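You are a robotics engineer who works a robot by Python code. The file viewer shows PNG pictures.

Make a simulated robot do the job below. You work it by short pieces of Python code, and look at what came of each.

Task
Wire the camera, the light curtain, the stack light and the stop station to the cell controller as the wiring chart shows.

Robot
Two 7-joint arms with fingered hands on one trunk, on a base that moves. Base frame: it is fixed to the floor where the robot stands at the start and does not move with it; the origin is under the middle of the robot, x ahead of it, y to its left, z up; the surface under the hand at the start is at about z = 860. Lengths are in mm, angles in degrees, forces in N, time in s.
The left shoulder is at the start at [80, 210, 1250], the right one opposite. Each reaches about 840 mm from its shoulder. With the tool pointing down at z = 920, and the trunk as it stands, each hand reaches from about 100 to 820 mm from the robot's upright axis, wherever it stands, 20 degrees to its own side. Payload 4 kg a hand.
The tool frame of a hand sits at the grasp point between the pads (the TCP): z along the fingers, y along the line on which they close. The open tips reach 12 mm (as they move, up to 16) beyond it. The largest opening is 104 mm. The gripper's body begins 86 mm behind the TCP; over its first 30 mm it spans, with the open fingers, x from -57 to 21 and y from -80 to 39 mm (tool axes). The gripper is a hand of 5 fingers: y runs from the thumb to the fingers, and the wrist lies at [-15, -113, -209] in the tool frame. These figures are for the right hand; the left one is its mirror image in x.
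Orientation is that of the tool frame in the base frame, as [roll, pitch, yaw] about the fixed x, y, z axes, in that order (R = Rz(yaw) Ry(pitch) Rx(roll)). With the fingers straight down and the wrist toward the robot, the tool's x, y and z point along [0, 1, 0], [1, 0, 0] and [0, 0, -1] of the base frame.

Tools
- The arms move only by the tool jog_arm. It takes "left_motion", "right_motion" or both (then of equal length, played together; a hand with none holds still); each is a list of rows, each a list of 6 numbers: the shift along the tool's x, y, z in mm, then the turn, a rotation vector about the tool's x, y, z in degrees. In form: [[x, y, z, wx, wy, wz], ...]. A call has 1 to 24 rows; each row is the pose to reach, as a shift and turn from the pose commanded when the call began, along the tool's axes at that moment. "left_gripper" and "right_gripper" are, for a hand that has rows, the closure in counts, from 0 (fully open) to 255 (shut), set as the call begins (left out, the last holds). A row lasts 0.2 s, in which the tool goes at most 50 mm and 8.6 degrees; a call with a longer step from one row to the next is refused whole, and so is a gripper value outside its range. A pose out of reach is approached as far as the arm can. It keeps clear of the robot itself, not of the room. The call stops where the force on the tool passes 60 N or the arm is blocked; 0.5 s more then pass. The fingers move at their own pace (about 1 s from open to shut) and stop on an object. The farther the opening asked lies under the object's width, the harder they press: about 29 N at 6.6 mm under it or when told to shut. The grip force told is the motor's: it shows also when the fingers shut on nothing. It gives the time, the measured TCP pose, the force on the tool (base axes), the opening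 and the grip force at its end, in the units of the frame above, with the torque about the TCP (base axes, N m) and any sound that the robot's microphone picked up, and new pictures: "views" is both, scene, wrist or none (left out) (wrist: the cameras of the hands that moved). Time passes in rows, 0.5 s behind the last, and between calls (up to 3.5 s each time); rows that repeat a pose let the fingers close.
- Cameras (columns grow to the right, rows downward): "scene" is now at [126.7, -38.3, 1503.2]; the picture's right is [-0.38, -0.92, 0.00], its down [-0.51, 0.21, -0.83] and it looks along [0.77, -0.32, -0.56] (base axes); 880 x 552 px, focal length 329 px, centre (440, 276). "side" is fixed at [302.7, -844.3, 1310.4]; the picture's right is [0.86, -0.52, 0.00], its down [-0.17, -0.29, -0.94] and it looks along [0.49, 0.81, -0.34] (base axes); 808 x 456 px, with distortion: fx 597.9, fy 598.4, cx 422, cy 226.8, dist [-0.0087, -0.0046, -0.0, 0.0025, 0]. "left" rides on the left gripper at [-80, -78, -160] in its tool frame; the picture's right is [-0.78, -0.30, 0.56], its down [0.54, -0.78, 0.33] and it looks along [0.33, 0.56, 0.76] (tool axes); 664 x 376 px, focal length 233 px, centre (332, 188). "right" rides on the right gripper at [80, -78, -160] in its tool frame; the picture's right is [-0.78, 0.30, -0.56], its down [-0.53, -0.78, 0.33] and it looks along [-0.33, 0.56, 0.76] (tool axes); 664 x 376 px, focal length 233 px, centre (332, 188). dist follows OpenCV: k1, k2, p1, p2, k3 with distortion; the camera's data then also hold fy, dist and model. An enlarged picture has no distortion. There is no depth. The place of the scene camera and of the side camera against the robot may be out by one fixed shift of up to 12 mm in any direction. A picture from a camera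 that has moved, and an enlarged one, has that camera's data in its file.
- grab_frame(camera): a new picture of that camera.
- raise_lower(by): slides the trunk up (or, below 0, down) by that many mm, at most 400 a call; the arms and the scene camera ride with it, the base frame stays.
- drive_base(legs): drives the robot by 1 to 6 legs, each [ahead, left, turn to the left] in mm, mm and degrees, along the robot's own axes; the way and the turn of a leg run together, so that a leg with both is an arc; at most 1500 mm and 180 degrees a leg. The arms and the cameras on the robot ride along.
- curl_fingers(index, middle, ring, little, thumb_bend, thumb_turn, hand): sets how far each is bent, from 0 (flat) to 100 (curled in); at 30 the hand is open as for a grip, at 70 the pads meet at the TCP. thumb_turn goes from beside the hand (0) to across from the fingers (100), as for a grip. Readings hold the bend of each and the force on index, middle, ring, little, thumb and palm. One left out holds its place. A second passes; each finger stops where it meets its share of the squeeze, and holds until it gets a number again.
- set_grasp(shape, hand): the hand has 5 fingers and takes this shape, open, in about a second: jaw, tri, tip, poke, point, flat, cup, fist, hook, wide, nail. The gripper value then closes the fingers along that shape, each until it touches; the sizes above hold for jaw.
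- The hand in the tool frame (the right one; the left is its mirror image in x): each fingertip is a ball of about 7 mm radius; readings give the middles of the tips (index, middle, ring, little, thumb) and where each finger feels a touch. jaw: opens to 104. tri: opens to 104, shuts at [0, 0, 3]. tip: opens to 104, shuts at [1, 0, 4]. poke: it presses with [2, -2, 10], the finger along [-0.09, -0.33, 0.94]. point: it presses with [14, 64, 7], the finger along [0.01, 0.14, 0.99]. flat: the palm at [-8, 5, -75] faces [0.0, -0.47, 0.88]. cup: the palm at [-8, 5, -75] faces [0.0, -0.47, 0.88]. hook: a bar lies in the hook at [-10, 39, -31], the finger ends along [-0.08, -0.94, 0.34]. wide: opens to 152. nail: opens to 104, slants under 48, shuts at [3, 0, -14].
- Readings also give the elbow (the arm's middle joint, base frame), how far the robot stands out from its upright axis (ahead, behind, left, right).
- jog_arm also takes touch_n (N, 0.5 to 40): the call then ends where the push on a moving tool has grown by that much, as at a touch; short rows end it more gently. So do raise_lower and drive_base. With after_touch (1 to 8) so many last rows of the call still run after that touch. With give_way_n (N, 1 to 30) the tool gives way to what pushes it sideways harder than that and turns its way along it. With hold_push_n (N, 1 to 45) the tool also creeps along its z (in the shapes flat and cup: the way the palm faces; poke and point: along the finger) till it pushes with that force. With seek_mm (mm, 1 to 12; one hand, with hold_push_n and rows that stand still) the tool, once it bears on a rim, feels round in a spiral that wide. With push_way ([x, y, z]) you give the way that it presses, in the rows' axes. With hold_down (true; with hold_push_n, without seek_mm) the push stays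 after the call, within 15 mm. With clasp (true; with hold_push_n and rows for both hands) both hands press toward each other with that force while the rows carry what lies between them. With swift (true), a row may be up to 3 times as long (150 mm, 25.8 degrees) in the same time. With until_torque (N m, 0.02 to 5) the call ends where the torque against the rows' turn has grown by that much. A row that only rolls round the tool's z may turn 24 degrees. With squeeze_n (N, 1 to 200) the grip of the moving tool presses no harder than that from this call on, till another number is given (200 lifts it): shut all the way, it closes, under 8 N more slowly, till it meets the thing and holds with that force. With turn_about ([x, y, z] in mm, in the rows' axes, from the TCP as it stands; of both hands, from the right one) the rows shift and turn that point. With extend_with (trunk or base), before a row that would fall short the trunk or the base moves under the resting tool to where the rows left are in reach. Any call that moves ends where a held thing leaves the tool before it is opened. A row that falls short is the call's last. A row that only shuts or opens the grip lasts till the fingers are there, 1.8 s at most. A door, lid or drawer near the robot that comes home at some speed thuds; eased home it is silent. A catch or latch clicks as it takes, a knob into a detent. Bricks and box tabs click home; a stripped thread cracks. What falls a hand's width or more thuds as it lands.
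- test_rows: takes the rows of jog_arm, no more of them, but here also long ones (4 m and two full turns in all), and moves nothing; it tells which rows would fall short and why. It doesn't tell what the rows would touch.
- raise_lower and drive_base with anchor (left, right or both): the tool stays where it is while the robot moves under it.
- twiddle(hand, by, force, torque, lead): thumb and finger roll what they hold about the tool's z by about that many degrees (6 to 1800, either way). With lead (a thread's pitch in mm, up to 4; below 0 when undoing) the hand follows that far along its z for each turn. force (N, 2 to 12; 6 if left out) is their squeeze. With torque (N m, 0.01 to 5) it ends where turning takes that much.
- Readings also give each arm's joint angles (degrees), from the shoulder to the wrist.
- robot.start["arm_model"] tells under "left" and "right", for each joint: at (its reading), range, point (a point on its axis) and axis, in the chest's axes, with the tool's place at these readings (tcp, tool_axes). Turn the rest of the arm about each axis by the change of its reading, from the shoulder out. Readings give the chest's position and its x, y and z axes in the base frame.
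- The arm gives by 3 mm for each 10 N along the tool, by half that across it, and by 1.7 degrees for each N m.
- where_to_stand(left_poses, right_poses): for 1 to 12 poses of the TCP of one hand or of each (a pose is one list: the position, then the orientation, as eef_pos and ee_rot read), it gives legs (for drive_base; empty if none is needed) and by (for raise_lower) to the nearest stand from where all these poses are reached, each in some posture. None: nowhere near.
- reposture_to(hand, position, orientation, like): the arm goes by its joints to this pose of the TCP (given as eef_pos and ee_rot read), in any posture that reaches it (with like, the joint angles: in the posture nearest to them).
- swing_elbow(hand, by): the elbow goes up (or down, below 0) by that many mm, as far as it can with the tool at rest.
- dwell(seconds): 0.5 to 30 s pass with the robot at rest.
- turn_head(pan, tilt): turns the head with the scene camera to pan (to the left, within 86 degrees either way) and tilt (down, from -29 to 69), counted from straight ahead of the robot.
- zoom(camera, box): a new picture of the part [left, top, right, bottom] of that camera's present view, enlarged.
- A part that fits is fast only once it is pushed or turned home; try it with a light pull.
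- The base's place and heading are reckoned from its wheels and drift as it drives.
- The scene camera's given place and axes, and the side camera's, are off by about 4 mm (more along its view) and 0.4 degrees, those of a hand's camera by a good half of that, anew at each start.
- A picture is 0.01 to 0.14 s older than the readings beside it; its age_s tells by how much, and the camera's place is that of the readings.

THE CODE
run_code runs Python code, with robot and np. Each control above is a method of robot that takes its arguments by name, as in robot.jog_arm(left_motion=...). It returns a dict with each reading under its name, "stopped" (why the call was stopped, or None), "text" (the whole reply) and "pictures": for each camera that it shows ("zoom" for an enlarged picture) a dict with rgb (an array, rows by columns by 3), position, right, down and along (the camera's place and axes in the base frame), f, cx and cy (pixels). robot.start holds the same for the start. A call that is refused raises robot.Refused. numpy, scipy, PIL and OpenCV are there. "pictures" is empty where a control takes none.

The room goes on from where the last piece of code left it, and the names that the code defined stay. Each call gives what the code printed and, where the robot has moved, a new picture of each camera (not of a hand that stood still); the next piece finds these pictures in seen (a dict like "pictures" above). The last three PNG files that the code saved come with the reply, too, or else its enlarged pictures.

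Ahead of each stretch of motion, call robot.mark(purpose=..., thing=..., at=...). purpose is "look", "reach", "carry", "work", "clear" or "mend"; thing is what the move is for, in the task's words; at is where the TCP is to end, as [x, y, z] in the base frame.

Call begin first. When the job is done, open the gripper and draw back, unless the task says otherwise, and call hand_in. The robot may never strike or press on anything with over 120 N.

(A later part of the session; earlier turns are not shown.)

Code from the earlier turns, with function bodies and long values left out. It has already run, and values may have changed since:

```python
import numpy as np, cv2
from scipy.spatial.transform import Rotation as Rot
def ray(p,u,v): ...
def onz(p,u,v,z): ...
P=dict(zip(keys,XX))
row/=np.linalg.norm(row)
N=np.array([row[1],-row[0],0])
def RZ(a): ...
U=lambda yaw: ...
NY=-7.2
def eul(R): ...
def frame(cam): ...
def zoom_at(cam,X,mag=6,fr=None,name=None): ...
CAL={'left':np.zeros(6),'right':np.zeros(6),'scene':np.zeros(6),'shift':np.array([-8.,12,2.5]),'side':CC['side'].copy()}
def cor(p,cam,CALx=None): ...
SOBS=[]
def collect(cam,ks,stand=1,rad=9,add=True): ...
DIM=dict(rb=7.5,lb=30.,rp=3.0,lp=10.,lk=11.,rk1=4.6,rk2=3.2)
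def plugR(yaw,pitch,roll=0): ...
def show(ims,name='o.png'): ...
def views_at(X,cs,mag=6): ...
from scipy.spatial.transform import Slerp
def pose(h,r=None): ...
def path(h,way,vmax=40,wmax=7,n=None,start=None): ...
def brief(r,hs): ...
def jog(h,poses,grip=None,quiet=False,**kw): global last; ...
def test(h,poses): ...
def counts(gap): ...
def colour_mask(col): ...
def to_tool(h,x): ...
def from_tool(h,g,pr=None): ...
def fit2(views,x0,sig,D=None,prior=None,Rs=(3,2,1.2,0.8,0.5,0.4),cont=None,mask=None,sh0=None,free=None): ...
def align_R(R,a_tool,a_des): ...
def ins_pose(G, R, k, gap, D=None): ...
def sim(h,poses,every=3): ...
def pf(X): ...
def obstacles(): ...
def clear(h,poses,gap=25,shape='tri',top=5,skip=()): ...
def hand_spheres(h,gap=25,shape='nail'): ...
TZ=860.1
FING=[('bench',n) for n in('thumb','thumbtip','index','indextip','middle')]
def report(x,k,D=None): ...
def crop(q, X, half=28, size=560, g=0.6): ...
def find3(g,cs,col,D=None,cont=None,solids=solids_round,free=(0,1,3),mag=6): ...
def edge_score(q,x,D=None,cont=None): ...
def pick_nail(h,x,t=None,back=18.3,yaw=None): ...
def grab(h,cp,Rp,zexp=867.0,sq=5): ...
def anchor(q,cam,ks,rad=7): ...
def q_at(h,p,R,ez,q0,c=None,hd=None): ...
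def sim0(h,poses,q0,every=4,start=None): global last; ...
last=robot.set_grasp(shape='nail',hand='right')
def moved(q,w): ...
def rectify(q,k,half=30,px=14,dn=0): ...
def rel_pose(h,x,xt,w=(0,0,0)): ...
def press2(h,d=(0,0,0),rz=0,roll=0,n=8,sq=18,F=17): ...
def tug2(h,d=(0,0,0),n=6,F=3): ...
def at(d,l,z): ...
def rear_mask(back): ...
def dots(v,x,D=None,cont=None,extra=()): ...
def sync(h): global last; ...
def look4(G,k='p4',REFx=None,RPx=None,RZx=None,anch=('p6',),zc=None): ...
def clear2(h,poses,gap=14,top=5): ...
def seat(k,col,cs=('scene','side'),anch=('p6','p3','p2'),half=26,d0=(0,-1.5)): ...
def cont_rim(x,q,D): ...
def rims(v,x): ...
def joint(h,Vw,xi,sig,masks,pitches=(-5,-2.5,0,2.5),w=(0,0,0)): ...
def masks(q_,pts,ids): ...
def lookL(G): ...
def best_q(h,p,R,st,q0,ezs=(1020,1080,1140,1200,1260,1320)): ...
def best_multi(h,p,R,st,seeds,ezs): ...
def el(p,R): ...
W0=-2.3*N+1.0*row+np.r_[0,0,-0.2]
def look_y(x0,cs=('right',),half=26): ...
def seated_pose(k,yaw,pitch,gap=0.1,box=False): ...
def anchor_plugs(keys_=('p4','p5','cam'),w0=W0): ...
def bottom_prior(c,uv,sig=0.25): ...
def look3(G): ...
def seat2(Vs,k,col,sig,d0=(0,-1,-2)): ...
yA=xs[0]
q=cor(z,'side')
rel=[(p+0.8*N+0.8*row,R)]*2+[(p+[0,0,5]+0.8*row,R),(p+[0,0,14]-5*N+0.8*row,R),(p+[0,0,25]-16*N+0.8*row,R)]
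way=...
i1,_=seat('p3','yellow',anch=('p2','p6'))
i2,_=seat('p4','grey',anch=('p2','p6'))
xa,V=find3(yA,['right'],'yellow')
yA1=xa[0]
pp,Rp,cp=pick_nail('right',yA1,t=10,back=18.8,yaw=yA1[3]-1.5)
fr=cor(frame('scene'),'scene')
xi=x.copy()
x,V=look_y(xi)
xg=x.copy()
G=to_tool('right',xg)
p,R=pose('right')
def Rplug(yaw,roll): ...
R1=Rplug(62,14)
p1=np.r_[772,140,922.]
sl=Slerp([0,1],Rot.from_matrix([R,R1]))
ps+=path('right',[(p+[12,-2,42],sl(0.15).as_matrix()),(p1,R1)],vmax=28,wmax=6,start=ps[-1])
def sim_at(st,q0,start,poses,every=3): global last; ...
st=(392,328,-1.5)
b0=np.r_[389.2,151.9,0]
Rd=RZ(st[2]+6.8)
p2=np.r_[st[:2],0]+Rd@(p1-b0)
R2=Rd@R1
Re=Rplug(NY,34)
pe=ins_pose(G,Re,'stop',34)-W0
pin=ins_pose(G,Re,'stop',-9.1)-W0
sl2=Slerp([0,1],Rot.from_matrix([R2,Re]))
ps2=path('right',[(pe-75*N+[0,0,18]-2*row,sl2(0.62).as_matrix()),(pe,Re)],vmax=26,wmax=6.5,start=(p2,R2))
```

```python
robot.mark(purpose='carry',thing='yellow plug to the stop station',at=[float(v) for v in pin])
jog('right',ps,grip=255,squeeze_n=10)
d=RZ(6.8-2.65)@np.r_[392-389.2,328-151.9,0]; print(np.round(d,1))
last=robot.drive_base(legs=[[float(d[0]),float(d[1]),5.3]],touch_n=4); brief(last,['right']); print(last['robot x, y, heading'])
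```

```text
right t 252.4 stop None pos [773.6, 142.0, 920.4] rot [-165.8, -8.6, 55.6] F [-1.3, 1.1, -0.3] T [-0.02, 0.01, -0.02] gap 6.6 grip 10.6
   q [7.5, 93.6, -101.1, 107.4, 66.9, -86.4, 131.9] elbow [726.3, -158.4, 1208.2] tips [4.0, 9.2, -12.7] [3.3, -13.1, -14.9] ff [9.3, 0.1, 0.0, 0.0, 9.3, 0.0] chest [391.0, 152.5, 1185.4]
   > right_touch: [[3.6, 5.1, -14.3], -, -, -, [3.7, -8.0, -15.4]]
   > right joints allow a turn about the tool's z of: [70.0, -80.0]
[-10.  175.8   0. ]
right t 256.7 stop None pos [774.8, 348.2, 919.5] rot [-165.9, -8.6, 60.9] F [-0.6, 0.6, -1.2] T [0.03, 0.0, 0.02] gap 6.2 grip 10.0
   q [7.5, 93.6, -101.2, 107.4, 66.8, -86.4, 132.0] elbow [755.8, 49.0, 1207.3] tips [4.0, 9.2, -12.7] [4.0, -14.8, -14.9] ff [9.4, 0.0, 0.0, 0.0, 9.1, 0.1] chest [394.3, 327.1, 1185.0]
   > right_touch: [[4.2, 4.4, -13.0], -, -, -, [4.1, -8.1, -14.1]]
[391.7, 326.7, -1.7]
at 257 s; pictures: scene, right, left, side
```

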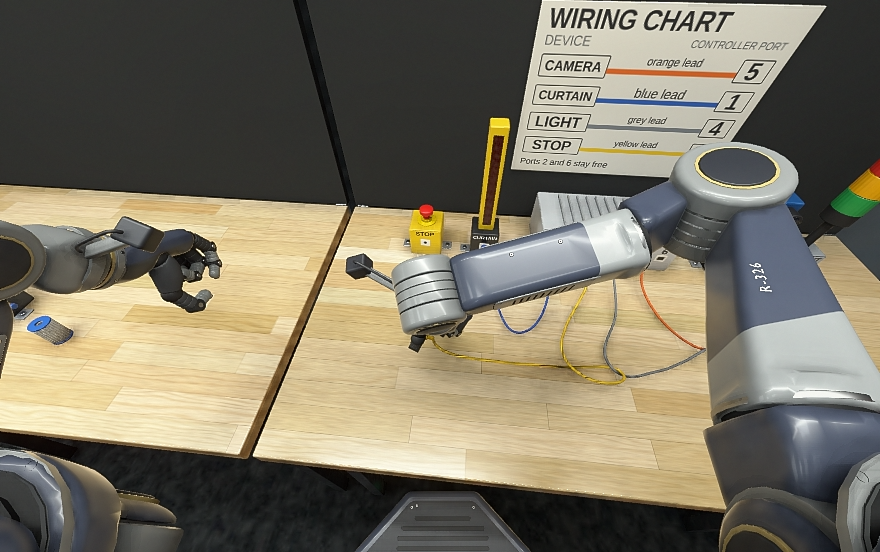

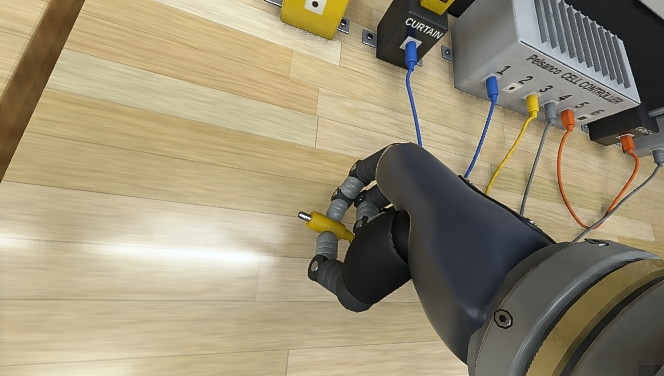

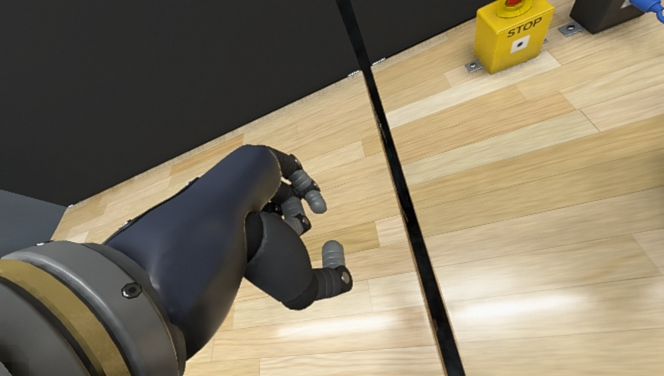

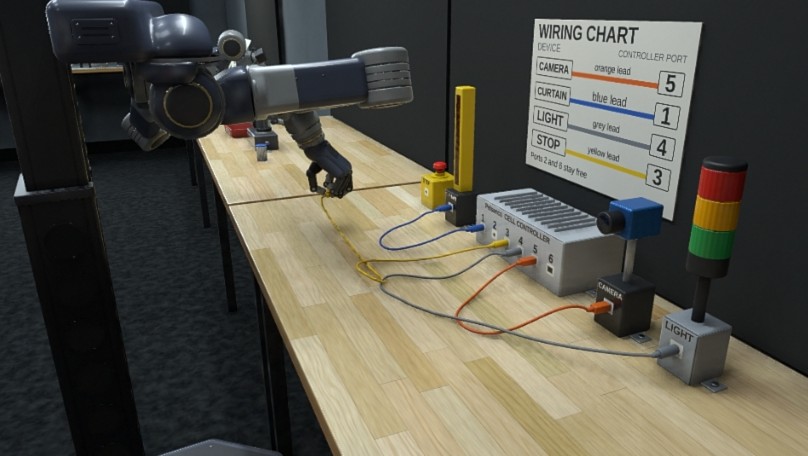

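```python
P2={k:v.copy() for k,v in P.items()}; N2,row2,NY2=N.copy(),row.copy(),NY; CAL2={k:v.copy() for k,v in CAL.items()}; nS=len(SOBS)
o=[]
for c_,ks in(('scene',['stop','p6']),('left',['stop']),('right',['stop','p2','p6'])):
    o+=collect(c_,ks,stand=3,rad=12,add=False)
ims=[]
for st_,c_,p_,k,u,v in o:
    pz=zoom_at(c_,P[k],6); im=np.ascontiguousarray(pz['rgb']); cv2.drawMarker(im,(int(u),int(v)),(0,255,0),cv2.MARKER_CROSS,12,1)
    im=np.pad(im,((100,100),(100,100),(0,0))); ims.append(cv2.resize(im[int(v):int(v)+200,int(u):int(u)+200],(300,300)))
show(ims)
```

```text
scene stop area 38 off(left,up) [ 2.4 -0.4]
scene p6 area 127 off(left,up) [2.4 0.8]
left stop area 36 off(left,up) [1.9 0.2]
right p2 area 38 off(left,up) [3.6 1.6]
right p6 area 128 off(left,up) [5.3 2.3]
at 264 s; pictures: o.png
```

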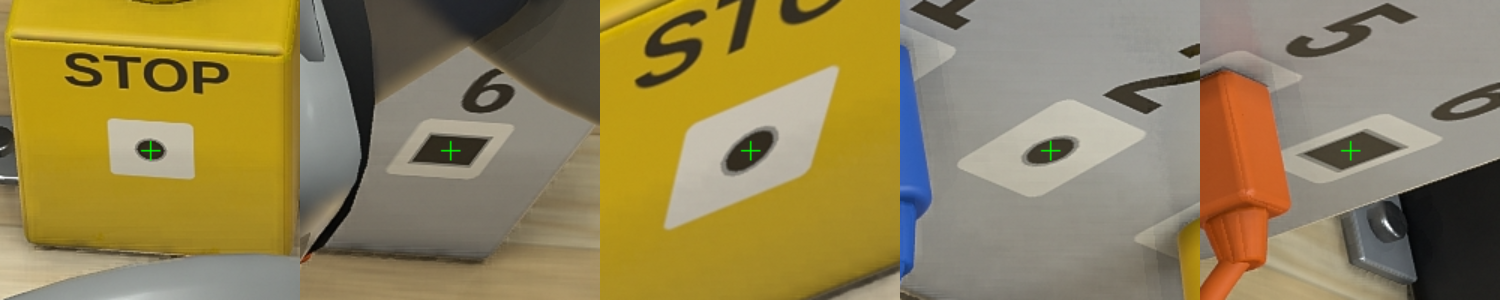

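```python
dsh=2.2*row-0.2*N
for k in P: P[k]=P2[k]+dsh
CAL['side']=CAL2['side']+np.r_[dsh,0,0,0]
sync('right'); x,V=look_y(from_tool('right',G)[:5]); G=to_tool('right',x)
p,R=pose('right'); a=plugR(*x[3:])[:,0]
Re0=Rplug(NY,34); Re=align_R(Re0,G[1][:,0],N); print('correction',np.round(np.degrees(Rot.from_matrix(Re@Re0.T).as_rotvec()),1))
pe=ins_pose(G,Re,'stop',32)-W0; pin=ins_pose(G,Re,'stop',-9.1)-W0; sl2=Slerp([0,1],Rot.from_matrix([R,Re]))
ps2=path('right',[(pe-75*N+[0,0,18]-2*row,sl2(0.62).as_matrix()),(pe,Re)],vmax=24,wmax=6.5)
print(len(ps2)); clear('right',ps2+[(pin+W0+3*N,Re)],12,'nail',top=6); sim('right',ps2+[(pin,Re)],4); test('right',ps2+[(pin+5*N,Re)])
```

```text
fit [784.7 367.6 934.8  63.2   1.5] score 4.41 shift [[0.0, -0.0]] sd [0.09 0.13 0.52 0.33 1.42]
tips in plug frame [[-18.5, -11.2, -3.7], [-18.6, 11.6, 4.2]]
correction [ -2.7 -20.5  33.5]
14
clear: [(4.8, 14, 'stop', 'thumb'), (6.6, 14, 'stop', 'index'), (8.5, 14, 'stop', 'thumbtip'), (9.2, 14, 'stop', 'indextip'), (14.4, 13, 'column', 'camera'), (14.9, 14, 'bench', 'index')]
0 [   8.   93. -101.  106.   67.  -86.  132.] err 0.0 elbow [ 756.   46. 1206.] wrist [ 704.  336. 1146.]
4 [  9.  88. -97.  92.  71. -83. 139.] err 0.0 elbow [ 756.   40. 1180.] wrist [ 778.  338. 1144.]
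8 [  9.  83. -92.  77.  75. -80. 147.] err 0.0 elbow [ 753.   40. 1151.] wrist [ 855.  322. 1133.]
12 [  8.  79. -88.  63.  79. -75. 154.] err 0.0 elbow [ 751.   45. 1127.] wrist [ 916.  296. 1113.]
14 [  3.  79. -86.  48.  82. -75. 146.] err 0.0 elbow [ 756.   69. 1129.] wrist [ 960.  289. 1112.]
every row is in reach
right fingertips at the last pose, as now bent (base frame): [[1015.0, 342.0, 892.0], [994.0, 319.0, 930.0], [978.0, 321.0, 935.0], [965.0, 321.0, 938.0], [1018.0, 355.0, 910.0]]
at 264 s; pictures: scene, side, o.png
```

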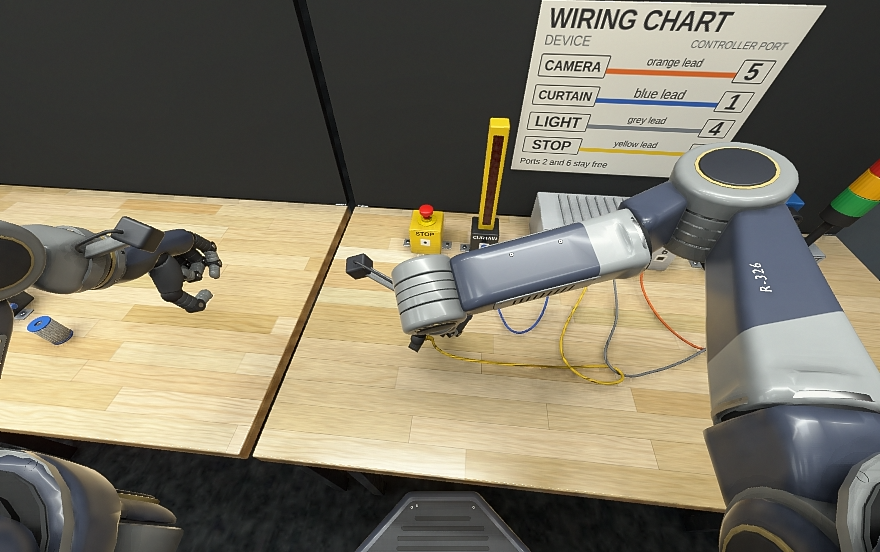

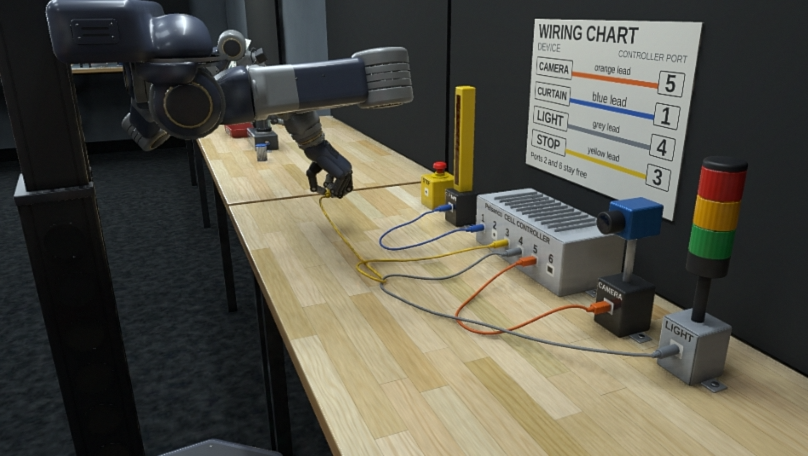

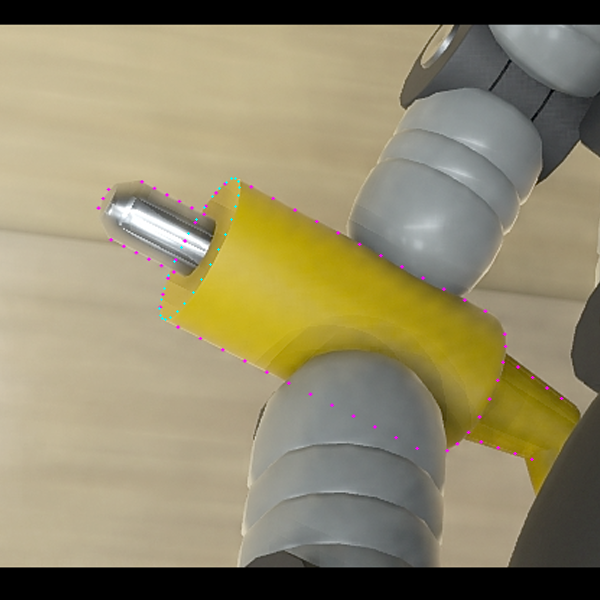

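```python
Re=align_R(RZ(NY-x[3])@R,G[1][:,0],N); ro=np.degrees(np.arctan2(-Re[2,1],-(Re[:,1]@row))); print('roll now',round(ro,1))
Re=Rot.from_rotvec(np.radians(34-ro)*N).as_matrix()@Re; print('lean',np.degrees(np.arcsin(Re[:,2]@N)))
pe=ins_pose(G,Re,'stop',32)-W0; pin=ins_pose(G,Re,'stop',-9.1)-W0; sl2=Slerp([0,1],Rot.from_matrix([R,Re]))
ps2=path('right',[(pe-75*N+[0,0,18]-2*row,sl2(0.62).as_matrix()),(pe,Re)],vmax=22,wmax=6.5)
print(len(ps2)); clear('right',ps2+[(pin+W0+3*N,Re)],12,'nail',top=8); sim('right',ps2+[(pin,Re)],4); test('right',ps2+[(pin+6*N,Re)])
```

```text
roll now 14.0
lean 7.43650308540424
14
clear: [(4.8, 14, 'stop', 'thumb'), (6.7, 14, 'stop', 'index'), (8.5, 14, 'stop', 'thumbtip'), (9.2, 14, 'stop', 'indextip'), (22.2, 14, 'bench', 'index'), (23.4, 14, 'btn', 'thumb'), (24.7, 14, 'bench', 'indextip'), (25.3, 14, 'bench', 'middle')]
0 [   8.   93. -101.  106.   67.  -86.  132.] err 0.0 elbow [ 757.   47. 1207.] wrist [ 703.  337. 1146.]
4 [  6.  90. -98.  91.  71. -87. 140.] err 0.0 elbow [ 759.   57. 1187.] wrist [ 773.  354. 1143.]
8 [  3.  86. -95.  73.  75. -86. 149.] err 0.0 elbow [ 761.   72. 1166.] wrist [ 852.  358. 1136.]
12 [ -1.  83. -91.  54.  78. -85. 155.] err 0.0 elbow [ 762.   93. 1149.] wrist [ 922.  346. 1122.]
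14 [ -7.  83. -90.  38.  80. -83. 146.] err 0.0 elbow [ 763.  121. 1149.] wrist [ 967.  340. 1121.]
every row is in reach
right fingertips at the last pose, as now bent (base frame): [[1016.0, 340.0, 894.0], [996.0, 327.0, 937.0], [980.0, 329.0, 942.0], [967.0, 330.0, 946.0], [1019.0, 357.0, 908.0]]
at 264 s; pictures: scene, side
```

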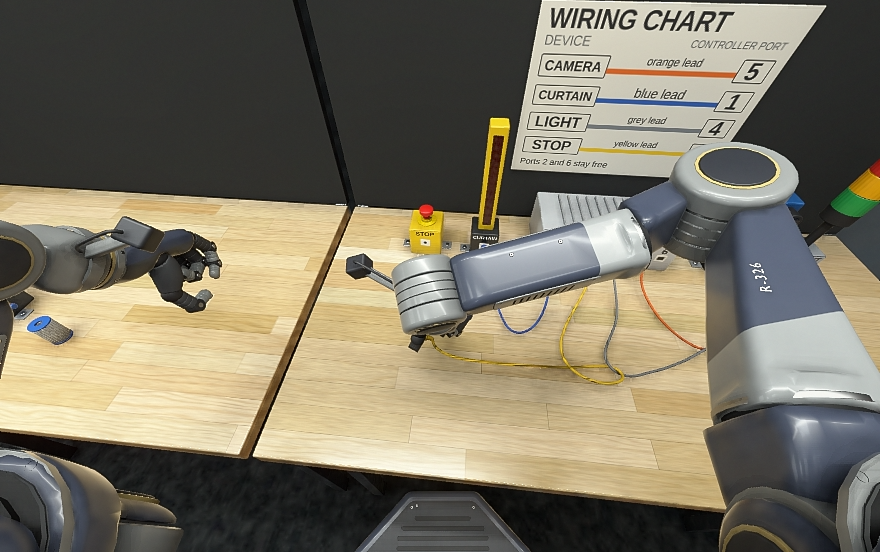

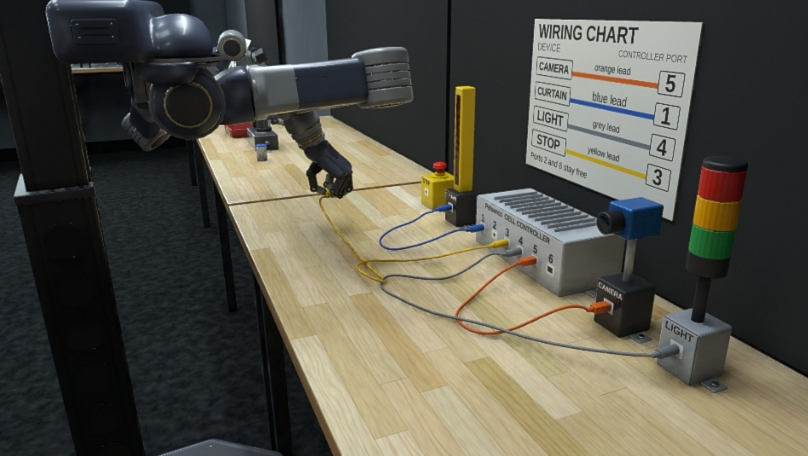

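```python
robot.mark(purpose='carry',thing='yellow plug to the stop station',at=[float(v) for v in pin])
jog('right',ps2); sync('right')
x,V=look_y(from_tool('right',G)[:5],cs=('right','scene','left'),half=40); report(x,'stop')
q6=cor(zoom_at('right',P['stop']+[0,0,4],6),'right')
show([rectify(q6,'stop',half=22,dn=d) for d in (1.5,2.5)],'a.png')
```

```text
right t 267.0 stop None pos [971.8, 359.2, 888.1] rot [-145.9, -6.1, -12.0] F [-1.3, -0.3, -0.3] T [0.0, 0.03, 0.02] gap 6.2 grip 9.9
   q [-1.2, 82.1, -90.2, 53.7, 76.8, -85.1, 156.4] elbow [761.8, 90.4, 1148.6] tips [5.0, 8.6, -13.1] [2.7, -13.1, -14.9] ff [8.6, 0.0, 0.0, 0.0, 8.5, 0.1] chest [394.0, 326.8, 1187.6]
   > right_touch: [[3.6, 4.7, -10.9], -, -, -, [5.4, -8.2, -12.2]]
   > right joints allow a turn about the tool's z of: [50.0, -360.0]
fit [991.3 353.6 901.5  -2.2   3.9] score 4.28 shift [[0.0, -0.0]] sd [0.11 0.13 0.66 0.29 1.34]
tips in plug frame [[-18.9, -9.4, -6.2], [-18.8, 8.0, 7.2]]
tip vs stop depth -27.6 left 1.8 up 1.8 | yaw 5.1 pitch 3.9
at 267 s; pictures: scene, right, side, o.png, a.png
```

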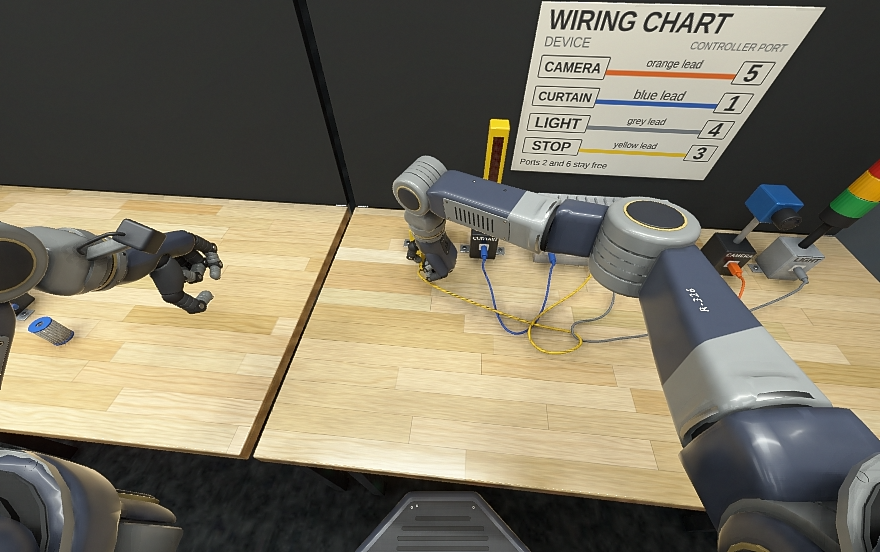

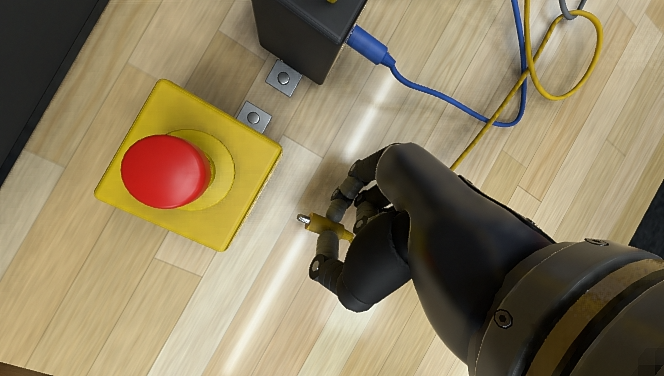

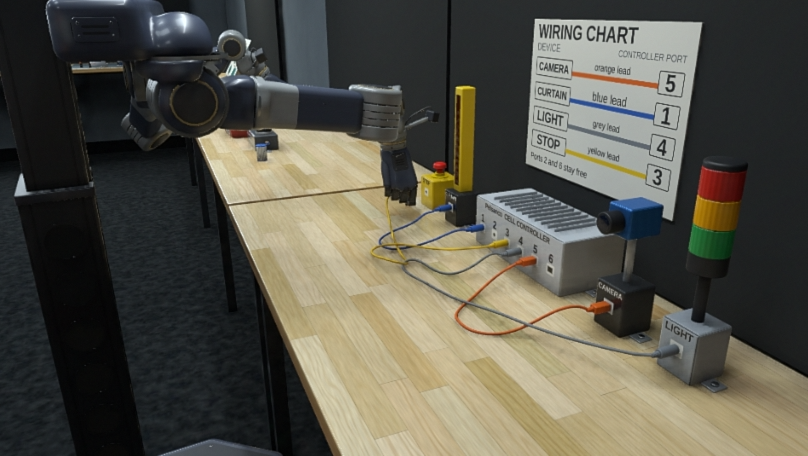

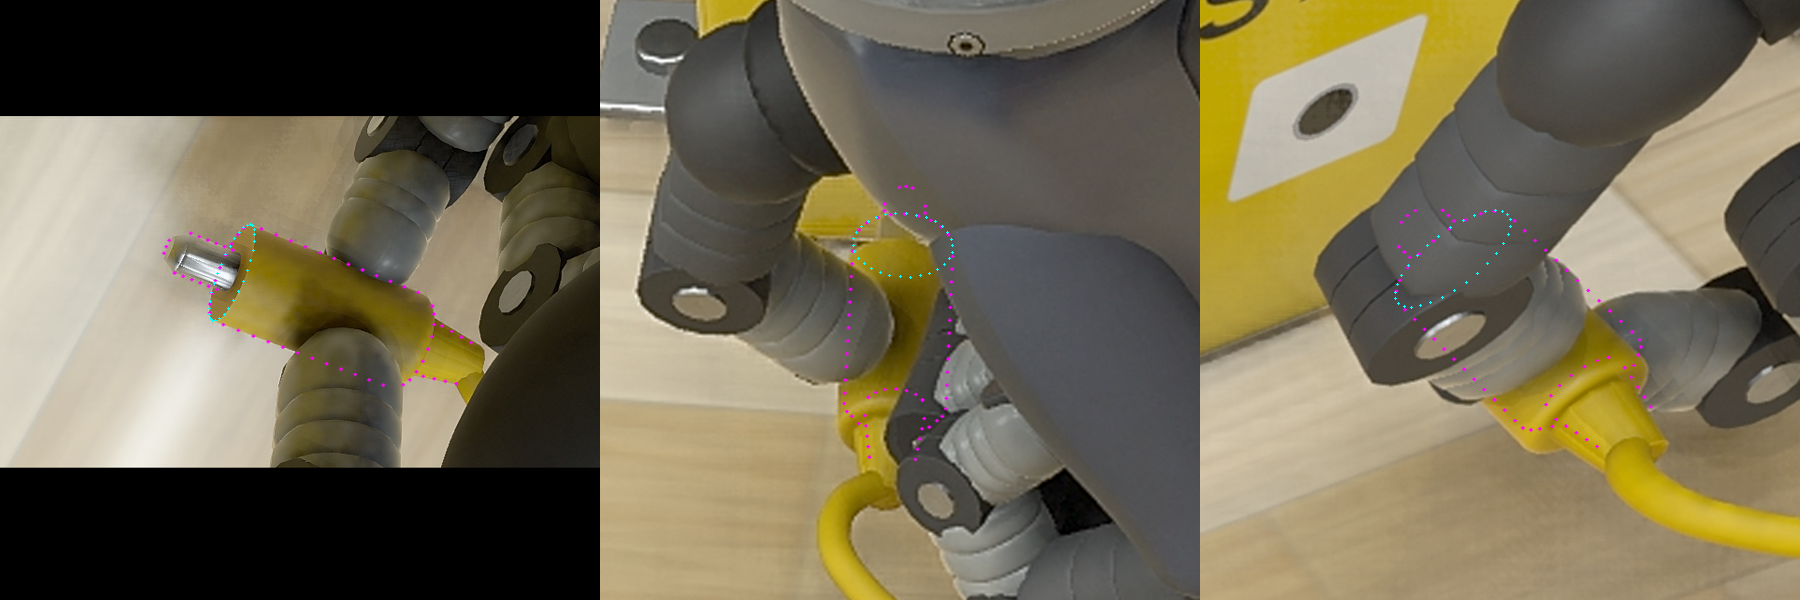

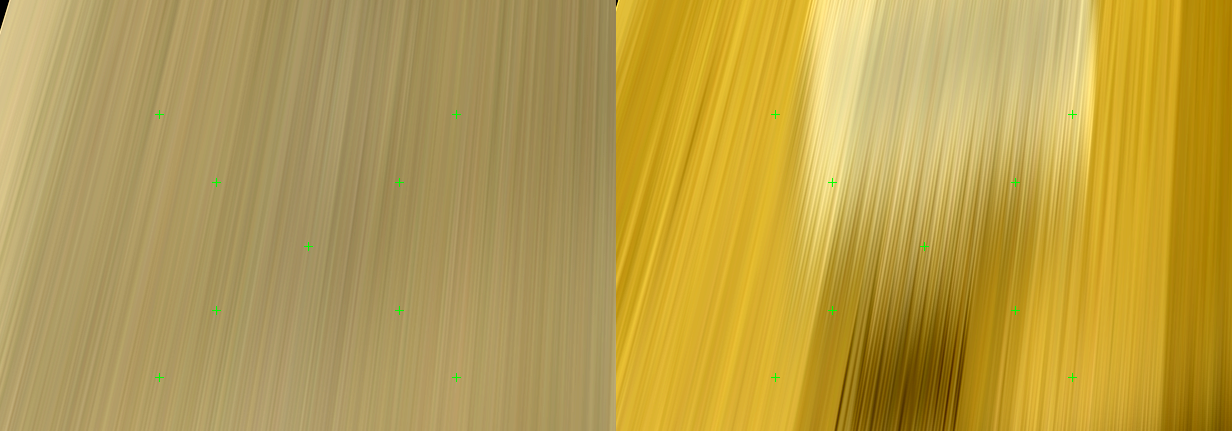

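```python
wS=-2.4*N
def lookS(x0,w=wS,sig=(0.5,0.08,0.4),anchor_left=True,shL=None):
    global ccL
    V=views_at(np.array(x0[:3])-12*N,['right','left','scene'])
    Vl=anchor(V[1],'left',['stop']) if anchor_left else moved(V[1],shL)
    if anchor_left: ccL=Vl['position']-V[1]['position']
    Va=[moved(V[0],w),Vl,V[2]]; best=None
    for dz in(-1.5,0,1.5):
      for ds in(-1,1):
        xi=np.array(x0,float); xi[2]+=dz; xi[:3]+=ds*N
        ym=colour_mask('yellow')
        def mk(q_,pts,ids):
            m_=ym(q_,pts,ids)
            return m_ if np.linalg.norm(q_['position']-Va[0]['position'])<10 else m_*((pts-xi[:3])@N<-20)
        x,Vs,sh,sd=fit2(Va,xi,list(sig),mask=mk,Rs=(1.3,0.9,0.6,0.4,0.3)); s=[edge_score(v,x,None,None) for v in Vs]
        if best is None or sum(s)>sum(best[0]): best=(s,x,Vs,sh,sd)
    s,x,Vs,sh,sd=best; print('fit',np.round(x,1),np.round(s,1),np.round(sh,2).tolist(),np.round(sd,2)); report(x,'stop')
    show([rims(crop(Vs[0],x[:3]-10*N,half=26,size=600,g=0.7),x)]+[dots(crop(v,x[:3]-18*N,half=28,size=600,g=0.7),x,extra=[P['stop']]) for v in Vs[1:]])
    return x,Vs,Vs[0]['position']-V[0]['position']
xi=x.copy(); xi[:3]+=wS-[0,0,1]
xw,Vs,wr=lookS(xi); print(np.round(wr,2))
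```

```text
anchor left ['stop'] [-0.01  0.13 -0.12  0.03  0.02  0.01] [-0.  0.]
fit [988.1 354.5 900.1  -2.4   4.7] [4.1 3.2 2.8] [[0.28, 0.51], [-0.0, -0.02], [0.08, -0.1]] [0.23 0.23 0.38 0.16 0.57]
tip vs stop depth -31.0 left 2.3 up 0.6 | yaw 4.9 pitch 4.7 
[-2.82  0.67  0.11]
at 267 s; pictures: o.png
```

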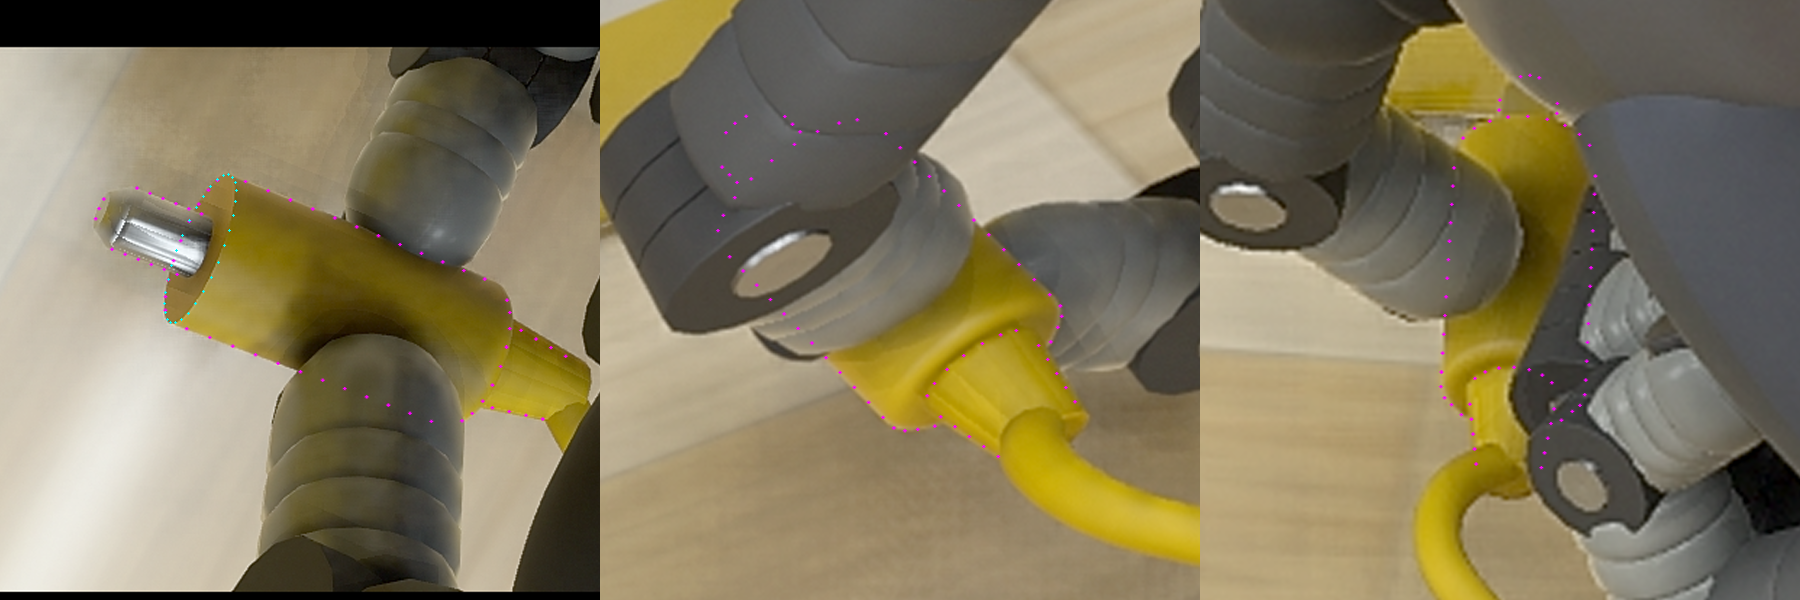

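```python
import inspect
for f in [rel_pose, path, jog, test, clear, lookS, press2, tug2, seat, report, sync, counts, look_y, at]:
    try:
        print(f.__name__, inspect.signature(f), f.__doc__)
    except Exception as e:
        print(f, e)
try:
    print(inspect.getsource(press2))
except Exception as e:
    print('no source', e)
print(xw, wr, P['stop'], N, NY)
print(pose('right'))
pe,Re=rel_pose('right',xw,np.r_[P['stop']-(9.1+3.5)*N,NY,0],wr)
from scipy.spatial.transform import Rotation as Rot
print(pe, Re if not hasattr(Re,'as_euler') else Re.as_euler('xyz',degrees=True))
```

```text
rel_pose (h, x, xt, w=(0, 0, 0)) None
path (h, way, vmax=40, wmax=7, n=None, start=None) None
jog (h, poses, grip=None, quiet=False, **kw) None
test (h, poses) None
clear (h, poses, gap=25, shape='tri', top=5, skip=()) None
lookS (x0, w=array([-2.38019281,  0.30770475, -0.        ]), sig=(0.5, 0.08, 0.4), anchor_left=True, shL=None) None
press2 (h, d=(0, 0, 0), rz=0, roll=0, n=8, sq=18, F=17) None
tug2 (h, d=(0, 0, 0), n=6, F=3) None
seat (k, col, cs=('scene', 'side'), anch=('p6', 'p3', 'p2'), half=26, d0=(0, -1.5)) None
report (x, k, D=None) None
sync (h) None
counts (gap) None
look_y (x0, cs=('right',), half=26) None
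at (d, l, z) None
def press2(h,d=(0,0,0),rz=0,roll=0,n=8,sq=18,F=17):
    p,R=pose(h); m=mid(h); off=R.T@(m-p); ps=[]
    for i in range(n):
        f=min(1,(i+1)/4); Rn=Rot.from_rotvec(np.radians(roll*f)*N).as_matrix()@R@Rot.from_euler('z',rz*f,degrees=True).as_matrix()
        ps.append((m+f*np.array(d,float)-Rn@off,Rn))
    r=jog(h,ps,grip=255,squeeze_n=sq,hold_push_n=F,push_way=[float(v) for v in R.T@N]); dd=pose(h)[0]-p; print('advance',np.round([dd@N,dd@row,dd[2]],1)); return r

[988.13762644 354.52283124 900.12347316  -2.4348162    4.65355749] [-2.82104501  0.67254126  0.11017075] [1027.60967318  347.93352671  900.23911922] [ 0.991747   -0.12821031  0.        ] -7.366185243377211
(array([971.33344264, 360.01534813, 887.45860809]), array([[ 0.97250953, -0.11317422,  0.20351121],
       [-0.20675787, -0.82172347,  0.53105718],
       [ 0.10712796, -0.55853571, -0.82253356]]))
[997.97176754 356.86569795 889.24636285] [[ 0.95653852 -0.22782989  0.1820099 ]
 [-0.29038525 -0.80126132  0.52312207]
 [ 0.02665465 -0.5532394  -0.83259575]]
at 267 s; pictures: none, as the robot has not moved
```

```python
ps=path('right',[(pe,Re)],vmax=6,wmax=2)
print(len(ps))
print(test('right',ps))
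print(clear('right',ps,10,'nail',5,skip=FING))
```

```text
7
every row is in reach
right fingertips at the last pose, as now bent (base frame): [[997.0, 342.0, 896.0], [978.0, 331.0, 940.0], [962.0, 335.0, 946.0], [950.0, 336.0, 951.0], [1000.0, 359.0, 910.0]]
None
clear: [(13.4, 6, 'stop', 'thumb'), (19.8, 6, 'stop', 'thumbtip'), (22.3, 6, 'stop', 'index'), (28.5, 0, 'bench', 'ring'), (31.6, 6, 'btn', 'thumb')]
None
at 267 s; pictures: scene, side
```

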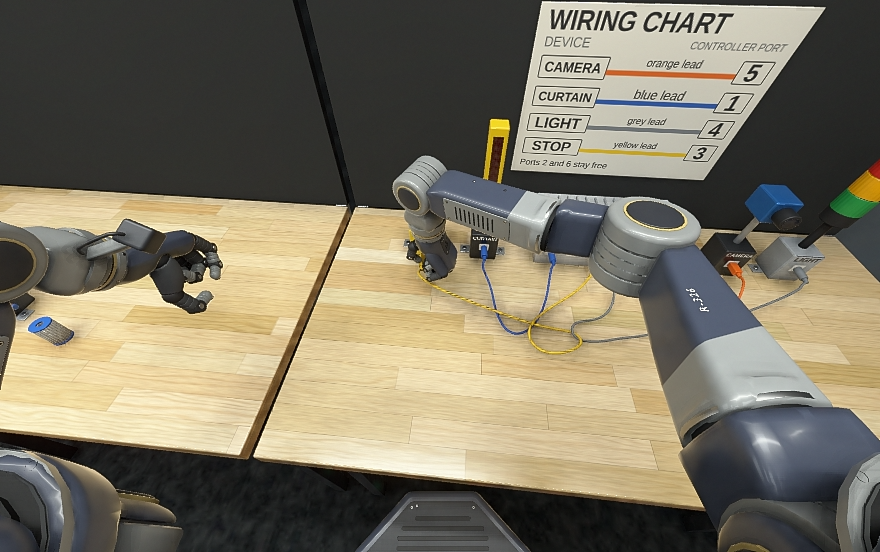

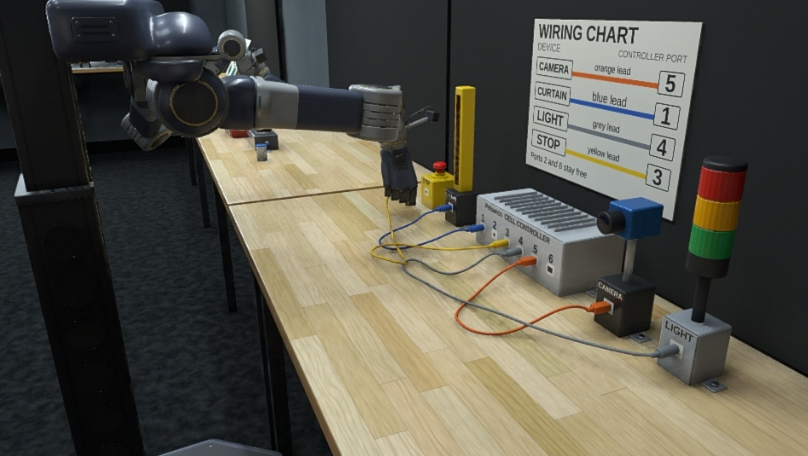

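```python
print(clear('right',[(pe+12.6*N,Re)],10,'nail',8,skip=()))
print(test('right',[(pe+12.6*N,Re)]))
print(obstacles())
nm,C,r=hand_spheres('right',10,'nail')
X=pf(pe+12.6*N+C@Re.T)
for a,b,c in zip(nm,X,r):
    if 'thumb' in a or 'cam' in a: print(a,np.round(b,1),c)
```

```text
clear: [(0.8, 0, 'stop', 'thumb'), (7.2, 0, 'stop', 'thumbtip'), (9.7, 0, 'stop', 'index'), (10.6, 0, 'stop', 'indextip'), (19.1, 0, 'btn', 'thumb'), (24.8, 0, 'bench', 'index'), (27.3, 0, 'bench', 'indextip'), (28.4, 0, 'bench', 'middle')]
None
every row is in reach
right fingertips at the last pose, as now bent (base frame): [[1009.0, 340.0, 896.0], [990.0, 329.0, 940.0], [975.0, 333.0, 946.0], [962.0, 335.0, 951.0], [1012.0, 358.0, 910.0]]
None
{'ctrl': ([0, -169, 0], [115, 122, 104]), 'stop': ([0, np.float64(329.6137726217127), 0], [70, np.float64(400.6137726217127), 76]), 'btn': ([18, np.float64(348.6137726217127), 70], [54, np.float64(384.6137726217127), 116]), 'curt': ([0, np.float64(205.8148745013086), 0], [60, np.float64(266.8148745013086), 76]), 'column': ([10, np.float64(219.8148745013086), 70], [46, np.float64(253.8148745013086), 310]), 'cam': ([0, np.float64(-312.96480036123353), 0], [60, np.float64(-252.96480036123353), 76]), 'camhead': ([-22, np.float64(-306.96480036123353), 145], [62, np.float64(-258.96480036123353), 200]), 'campole': ([22, np.float64(-289.96480036123353), 70], [38, np.float64(-275.96480036123353), 150]), 'light': ([0, np.float64(-443.0164756527172), 0], [60, np.float64(-383.0164756527172), 76]), 'tower': ([5, np.float64(-438.0164756527172), 130], [55, np.float64(-388.0164756527172), 290]), 'lpole': ([20, np.float64(-423.0164756527172), 70], [40, np.float64(-403.0164756527172), 140]), 'wall': ([140, -900, -100], [300, 900, 900]), 'bench': ([-440, -620, -60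], [160, 2000, 0])}
camera [ 57.1 335.8 221.4] 31.0
thumb [-20.3 349.2 128.3] 19.0
thumb [-18.4 360.7 111.4] 16.0
thumb [-16.6 372.2  94.5] 13.0
thumb [-14.7 379.7  80.5] 12.5
thumb [-12.8 387.2  66.4] 12.0
thumb [-13.7 380.1  57.2] 9.75
thumbtip [-14.7 373.1  48. ] 7.5
at 267 s; pictures: scene, side
```

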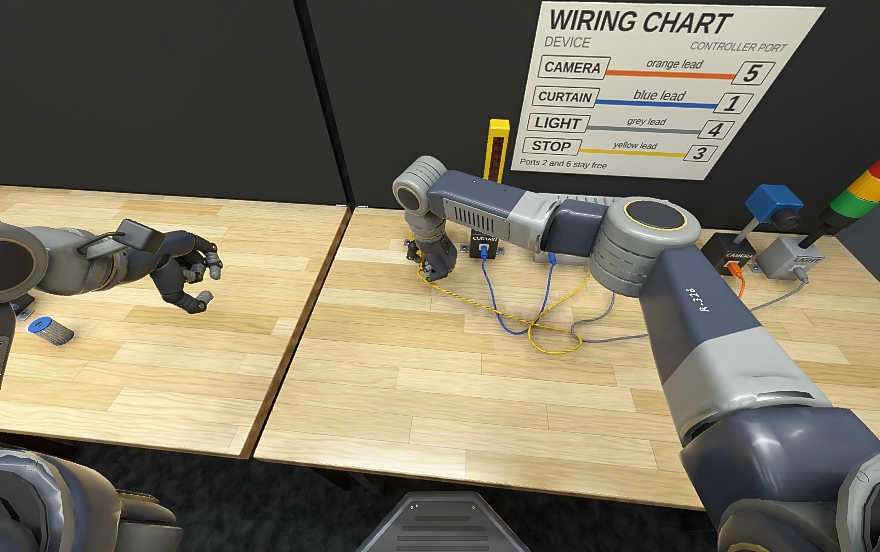

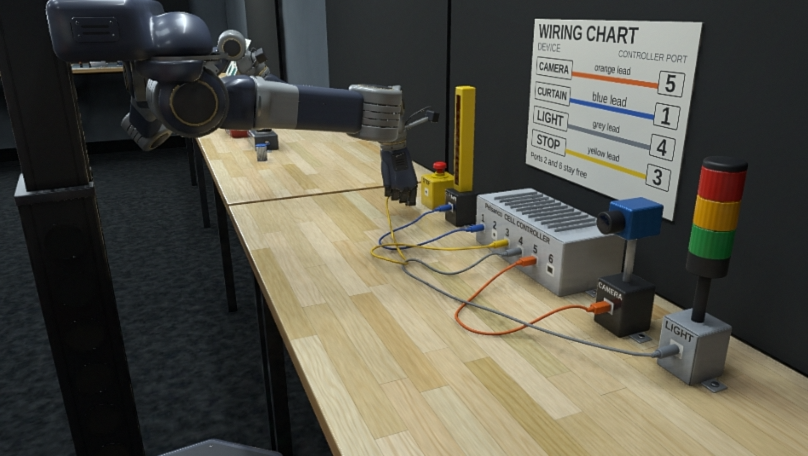

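```python
robot.mark(purpose='carry',thing='yellow lead plug to the stop station',at=[float(v) for v in pe])
r=jog('right',ps,grip=255,squeeze_n=15,touch_n=3)
sync('right')
x0=np.r_[P['stop']-(9.1+3.5)*N,NY,0]
xw2,Vs,wr2=lookS(x0,w=wr,anchor_left=False,shL=ccL)
print(wr2)
```

```text
right t 268.9 stop None pos [995.4, 355.8, 890.1] rot [-146.3, -1.1, -16.7] F [0.9, -0.7, -0.7] T [-0.01, 0.0, 0.02] gap 5.7 grip 15.3
   q [-7.2, 82.4, -86.9, 37.4, 80.3, -88.0, 149.8] elbow [765.7, 120.1, 1145.4] tips [2.7, 8.8, -12.7] [4.1, -11.7, -14.5] ff [13.7, 0.0, 0.0, 0.0, 13.8, 0.0] chest [394.1, 327.0, 1187.6]
   > right_touch: [[1.9, 5.1, -10.5], -, -, -, [3.5, -7.6, -11.8]]
   > right joints allow a turn about the tool's z of: [30.0, -230.0]
fit [1012.9  349.7  899.5  -10.6   -6.2] [4.3 3.3 2.9] [[-0.69, 0.45], [0.02, -0.01], [-0.31, 0.02]] [0.25 0.23 0.33 0.16 0.57]
tip vs stop depth -5.8 left -0.6 up -1.7 | yaw -3.3 pitch -6.2 
[-2.3187336   1.31394565 -0.02023166]
at 269 s; pictures: scene, right, side, o.png
```

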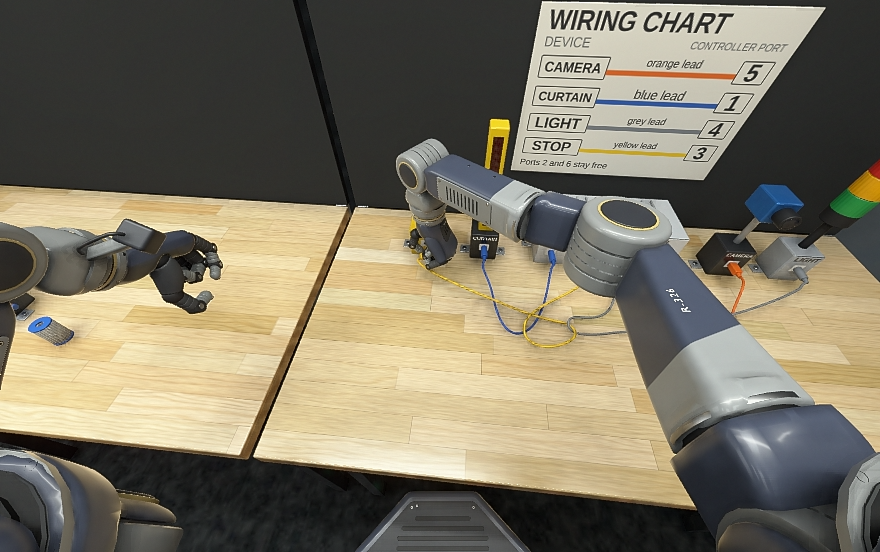

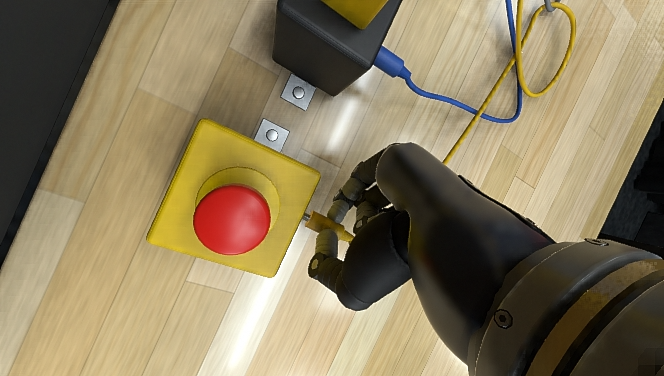

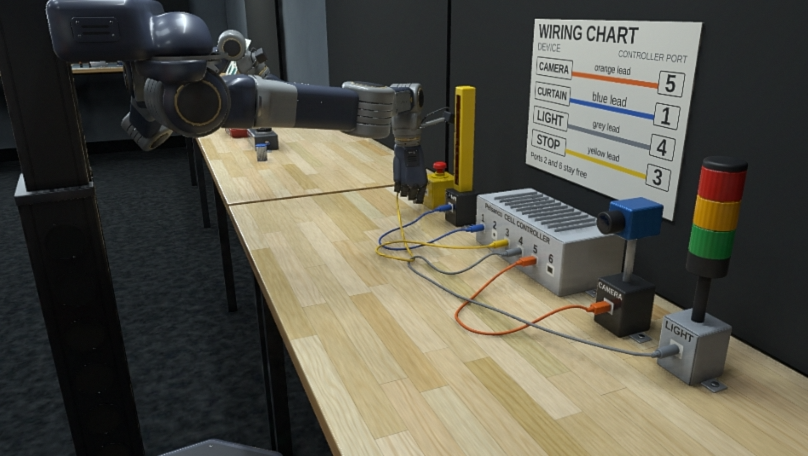

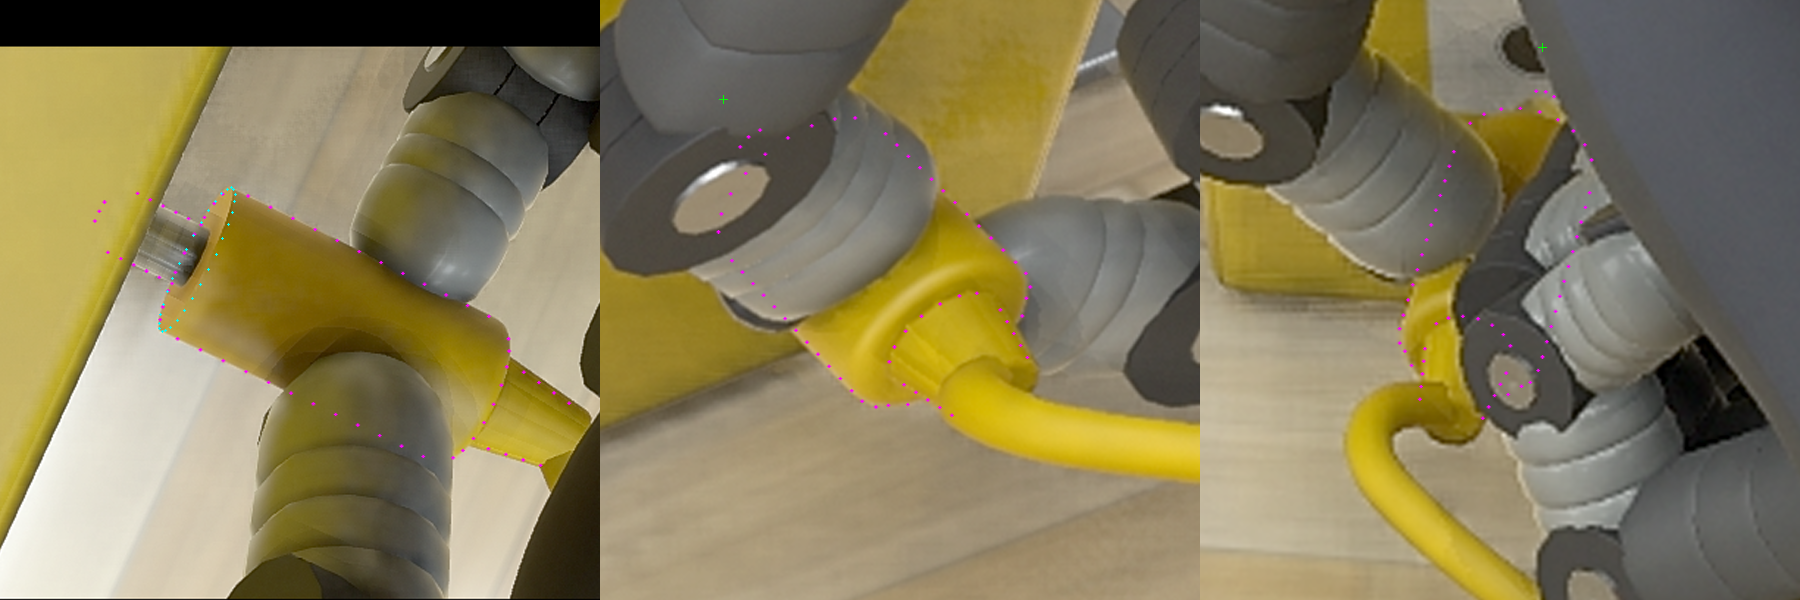

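```python
p,R=pose('right'); print(np.round(p,2),np.round(eul(R),2),'cmd',np.round(pe,2),np.round(eul(Re),2))
p0=np.array([971.33344264, 360.01534813, 887.45860809]); R0=np.array([[ 0.97250953, -0.11317422,  0.20351121],[-0.20675787, -0.82172347,  0.53105718],[ 0.10712796, -0.55853571, -0.82253356]])
dR=R@R0.T
c=p+wr+dR@(xw[:3]-p0-wr); a=dR@plugR(*xw[3:])[:,0]
xp=np.r_[c,np.degrees(np.arctan2(a[1],a[0])),np.degrees(np.arcsin(a[2]))]
print('pred',np.round(xp,1)); report(xp,'stop'); report(xw2,'stop')
print(DIM)
V=views_at(xp[:3]-12*N,['right','left','scene'])
Va=[moved(V[0],wr),moved(V[1],ccL),V[2]]
show([rims(crop(Va[0],xp[:3]-8*N,half=20,size=600,g=0.7),xp)]+[dots(crop(v,xp[:3]-18*N,half=28,size=600,g=0.7),xp,extra=[P['stop']]) for v in Va[1:]])
```

```text
[995.39 357.69 890.29] [-146.25   -1.06  -16.79] cmd [997.97 356.87 889.25] [-146.4    -1.53  -16.89]
pred [1012.6  350.4  901.1   -7.3   -0.4]
tip vs stop depth -6.1 left 0.5 up 0.8 | yaw 0.1 pitch -0.4 
tip vs stop depth -5.8 left -0.6 up -1.7 | yaw -3.3 pitch -6.2 
{'rb': 6.7, 'lb': 27.7, 'rp': 2.75, 'lp': 9.1, 'lk': 9.8, 'rk1': 4.1, 'rk2': 2.8}
at 269 s; pictures: o.png
```

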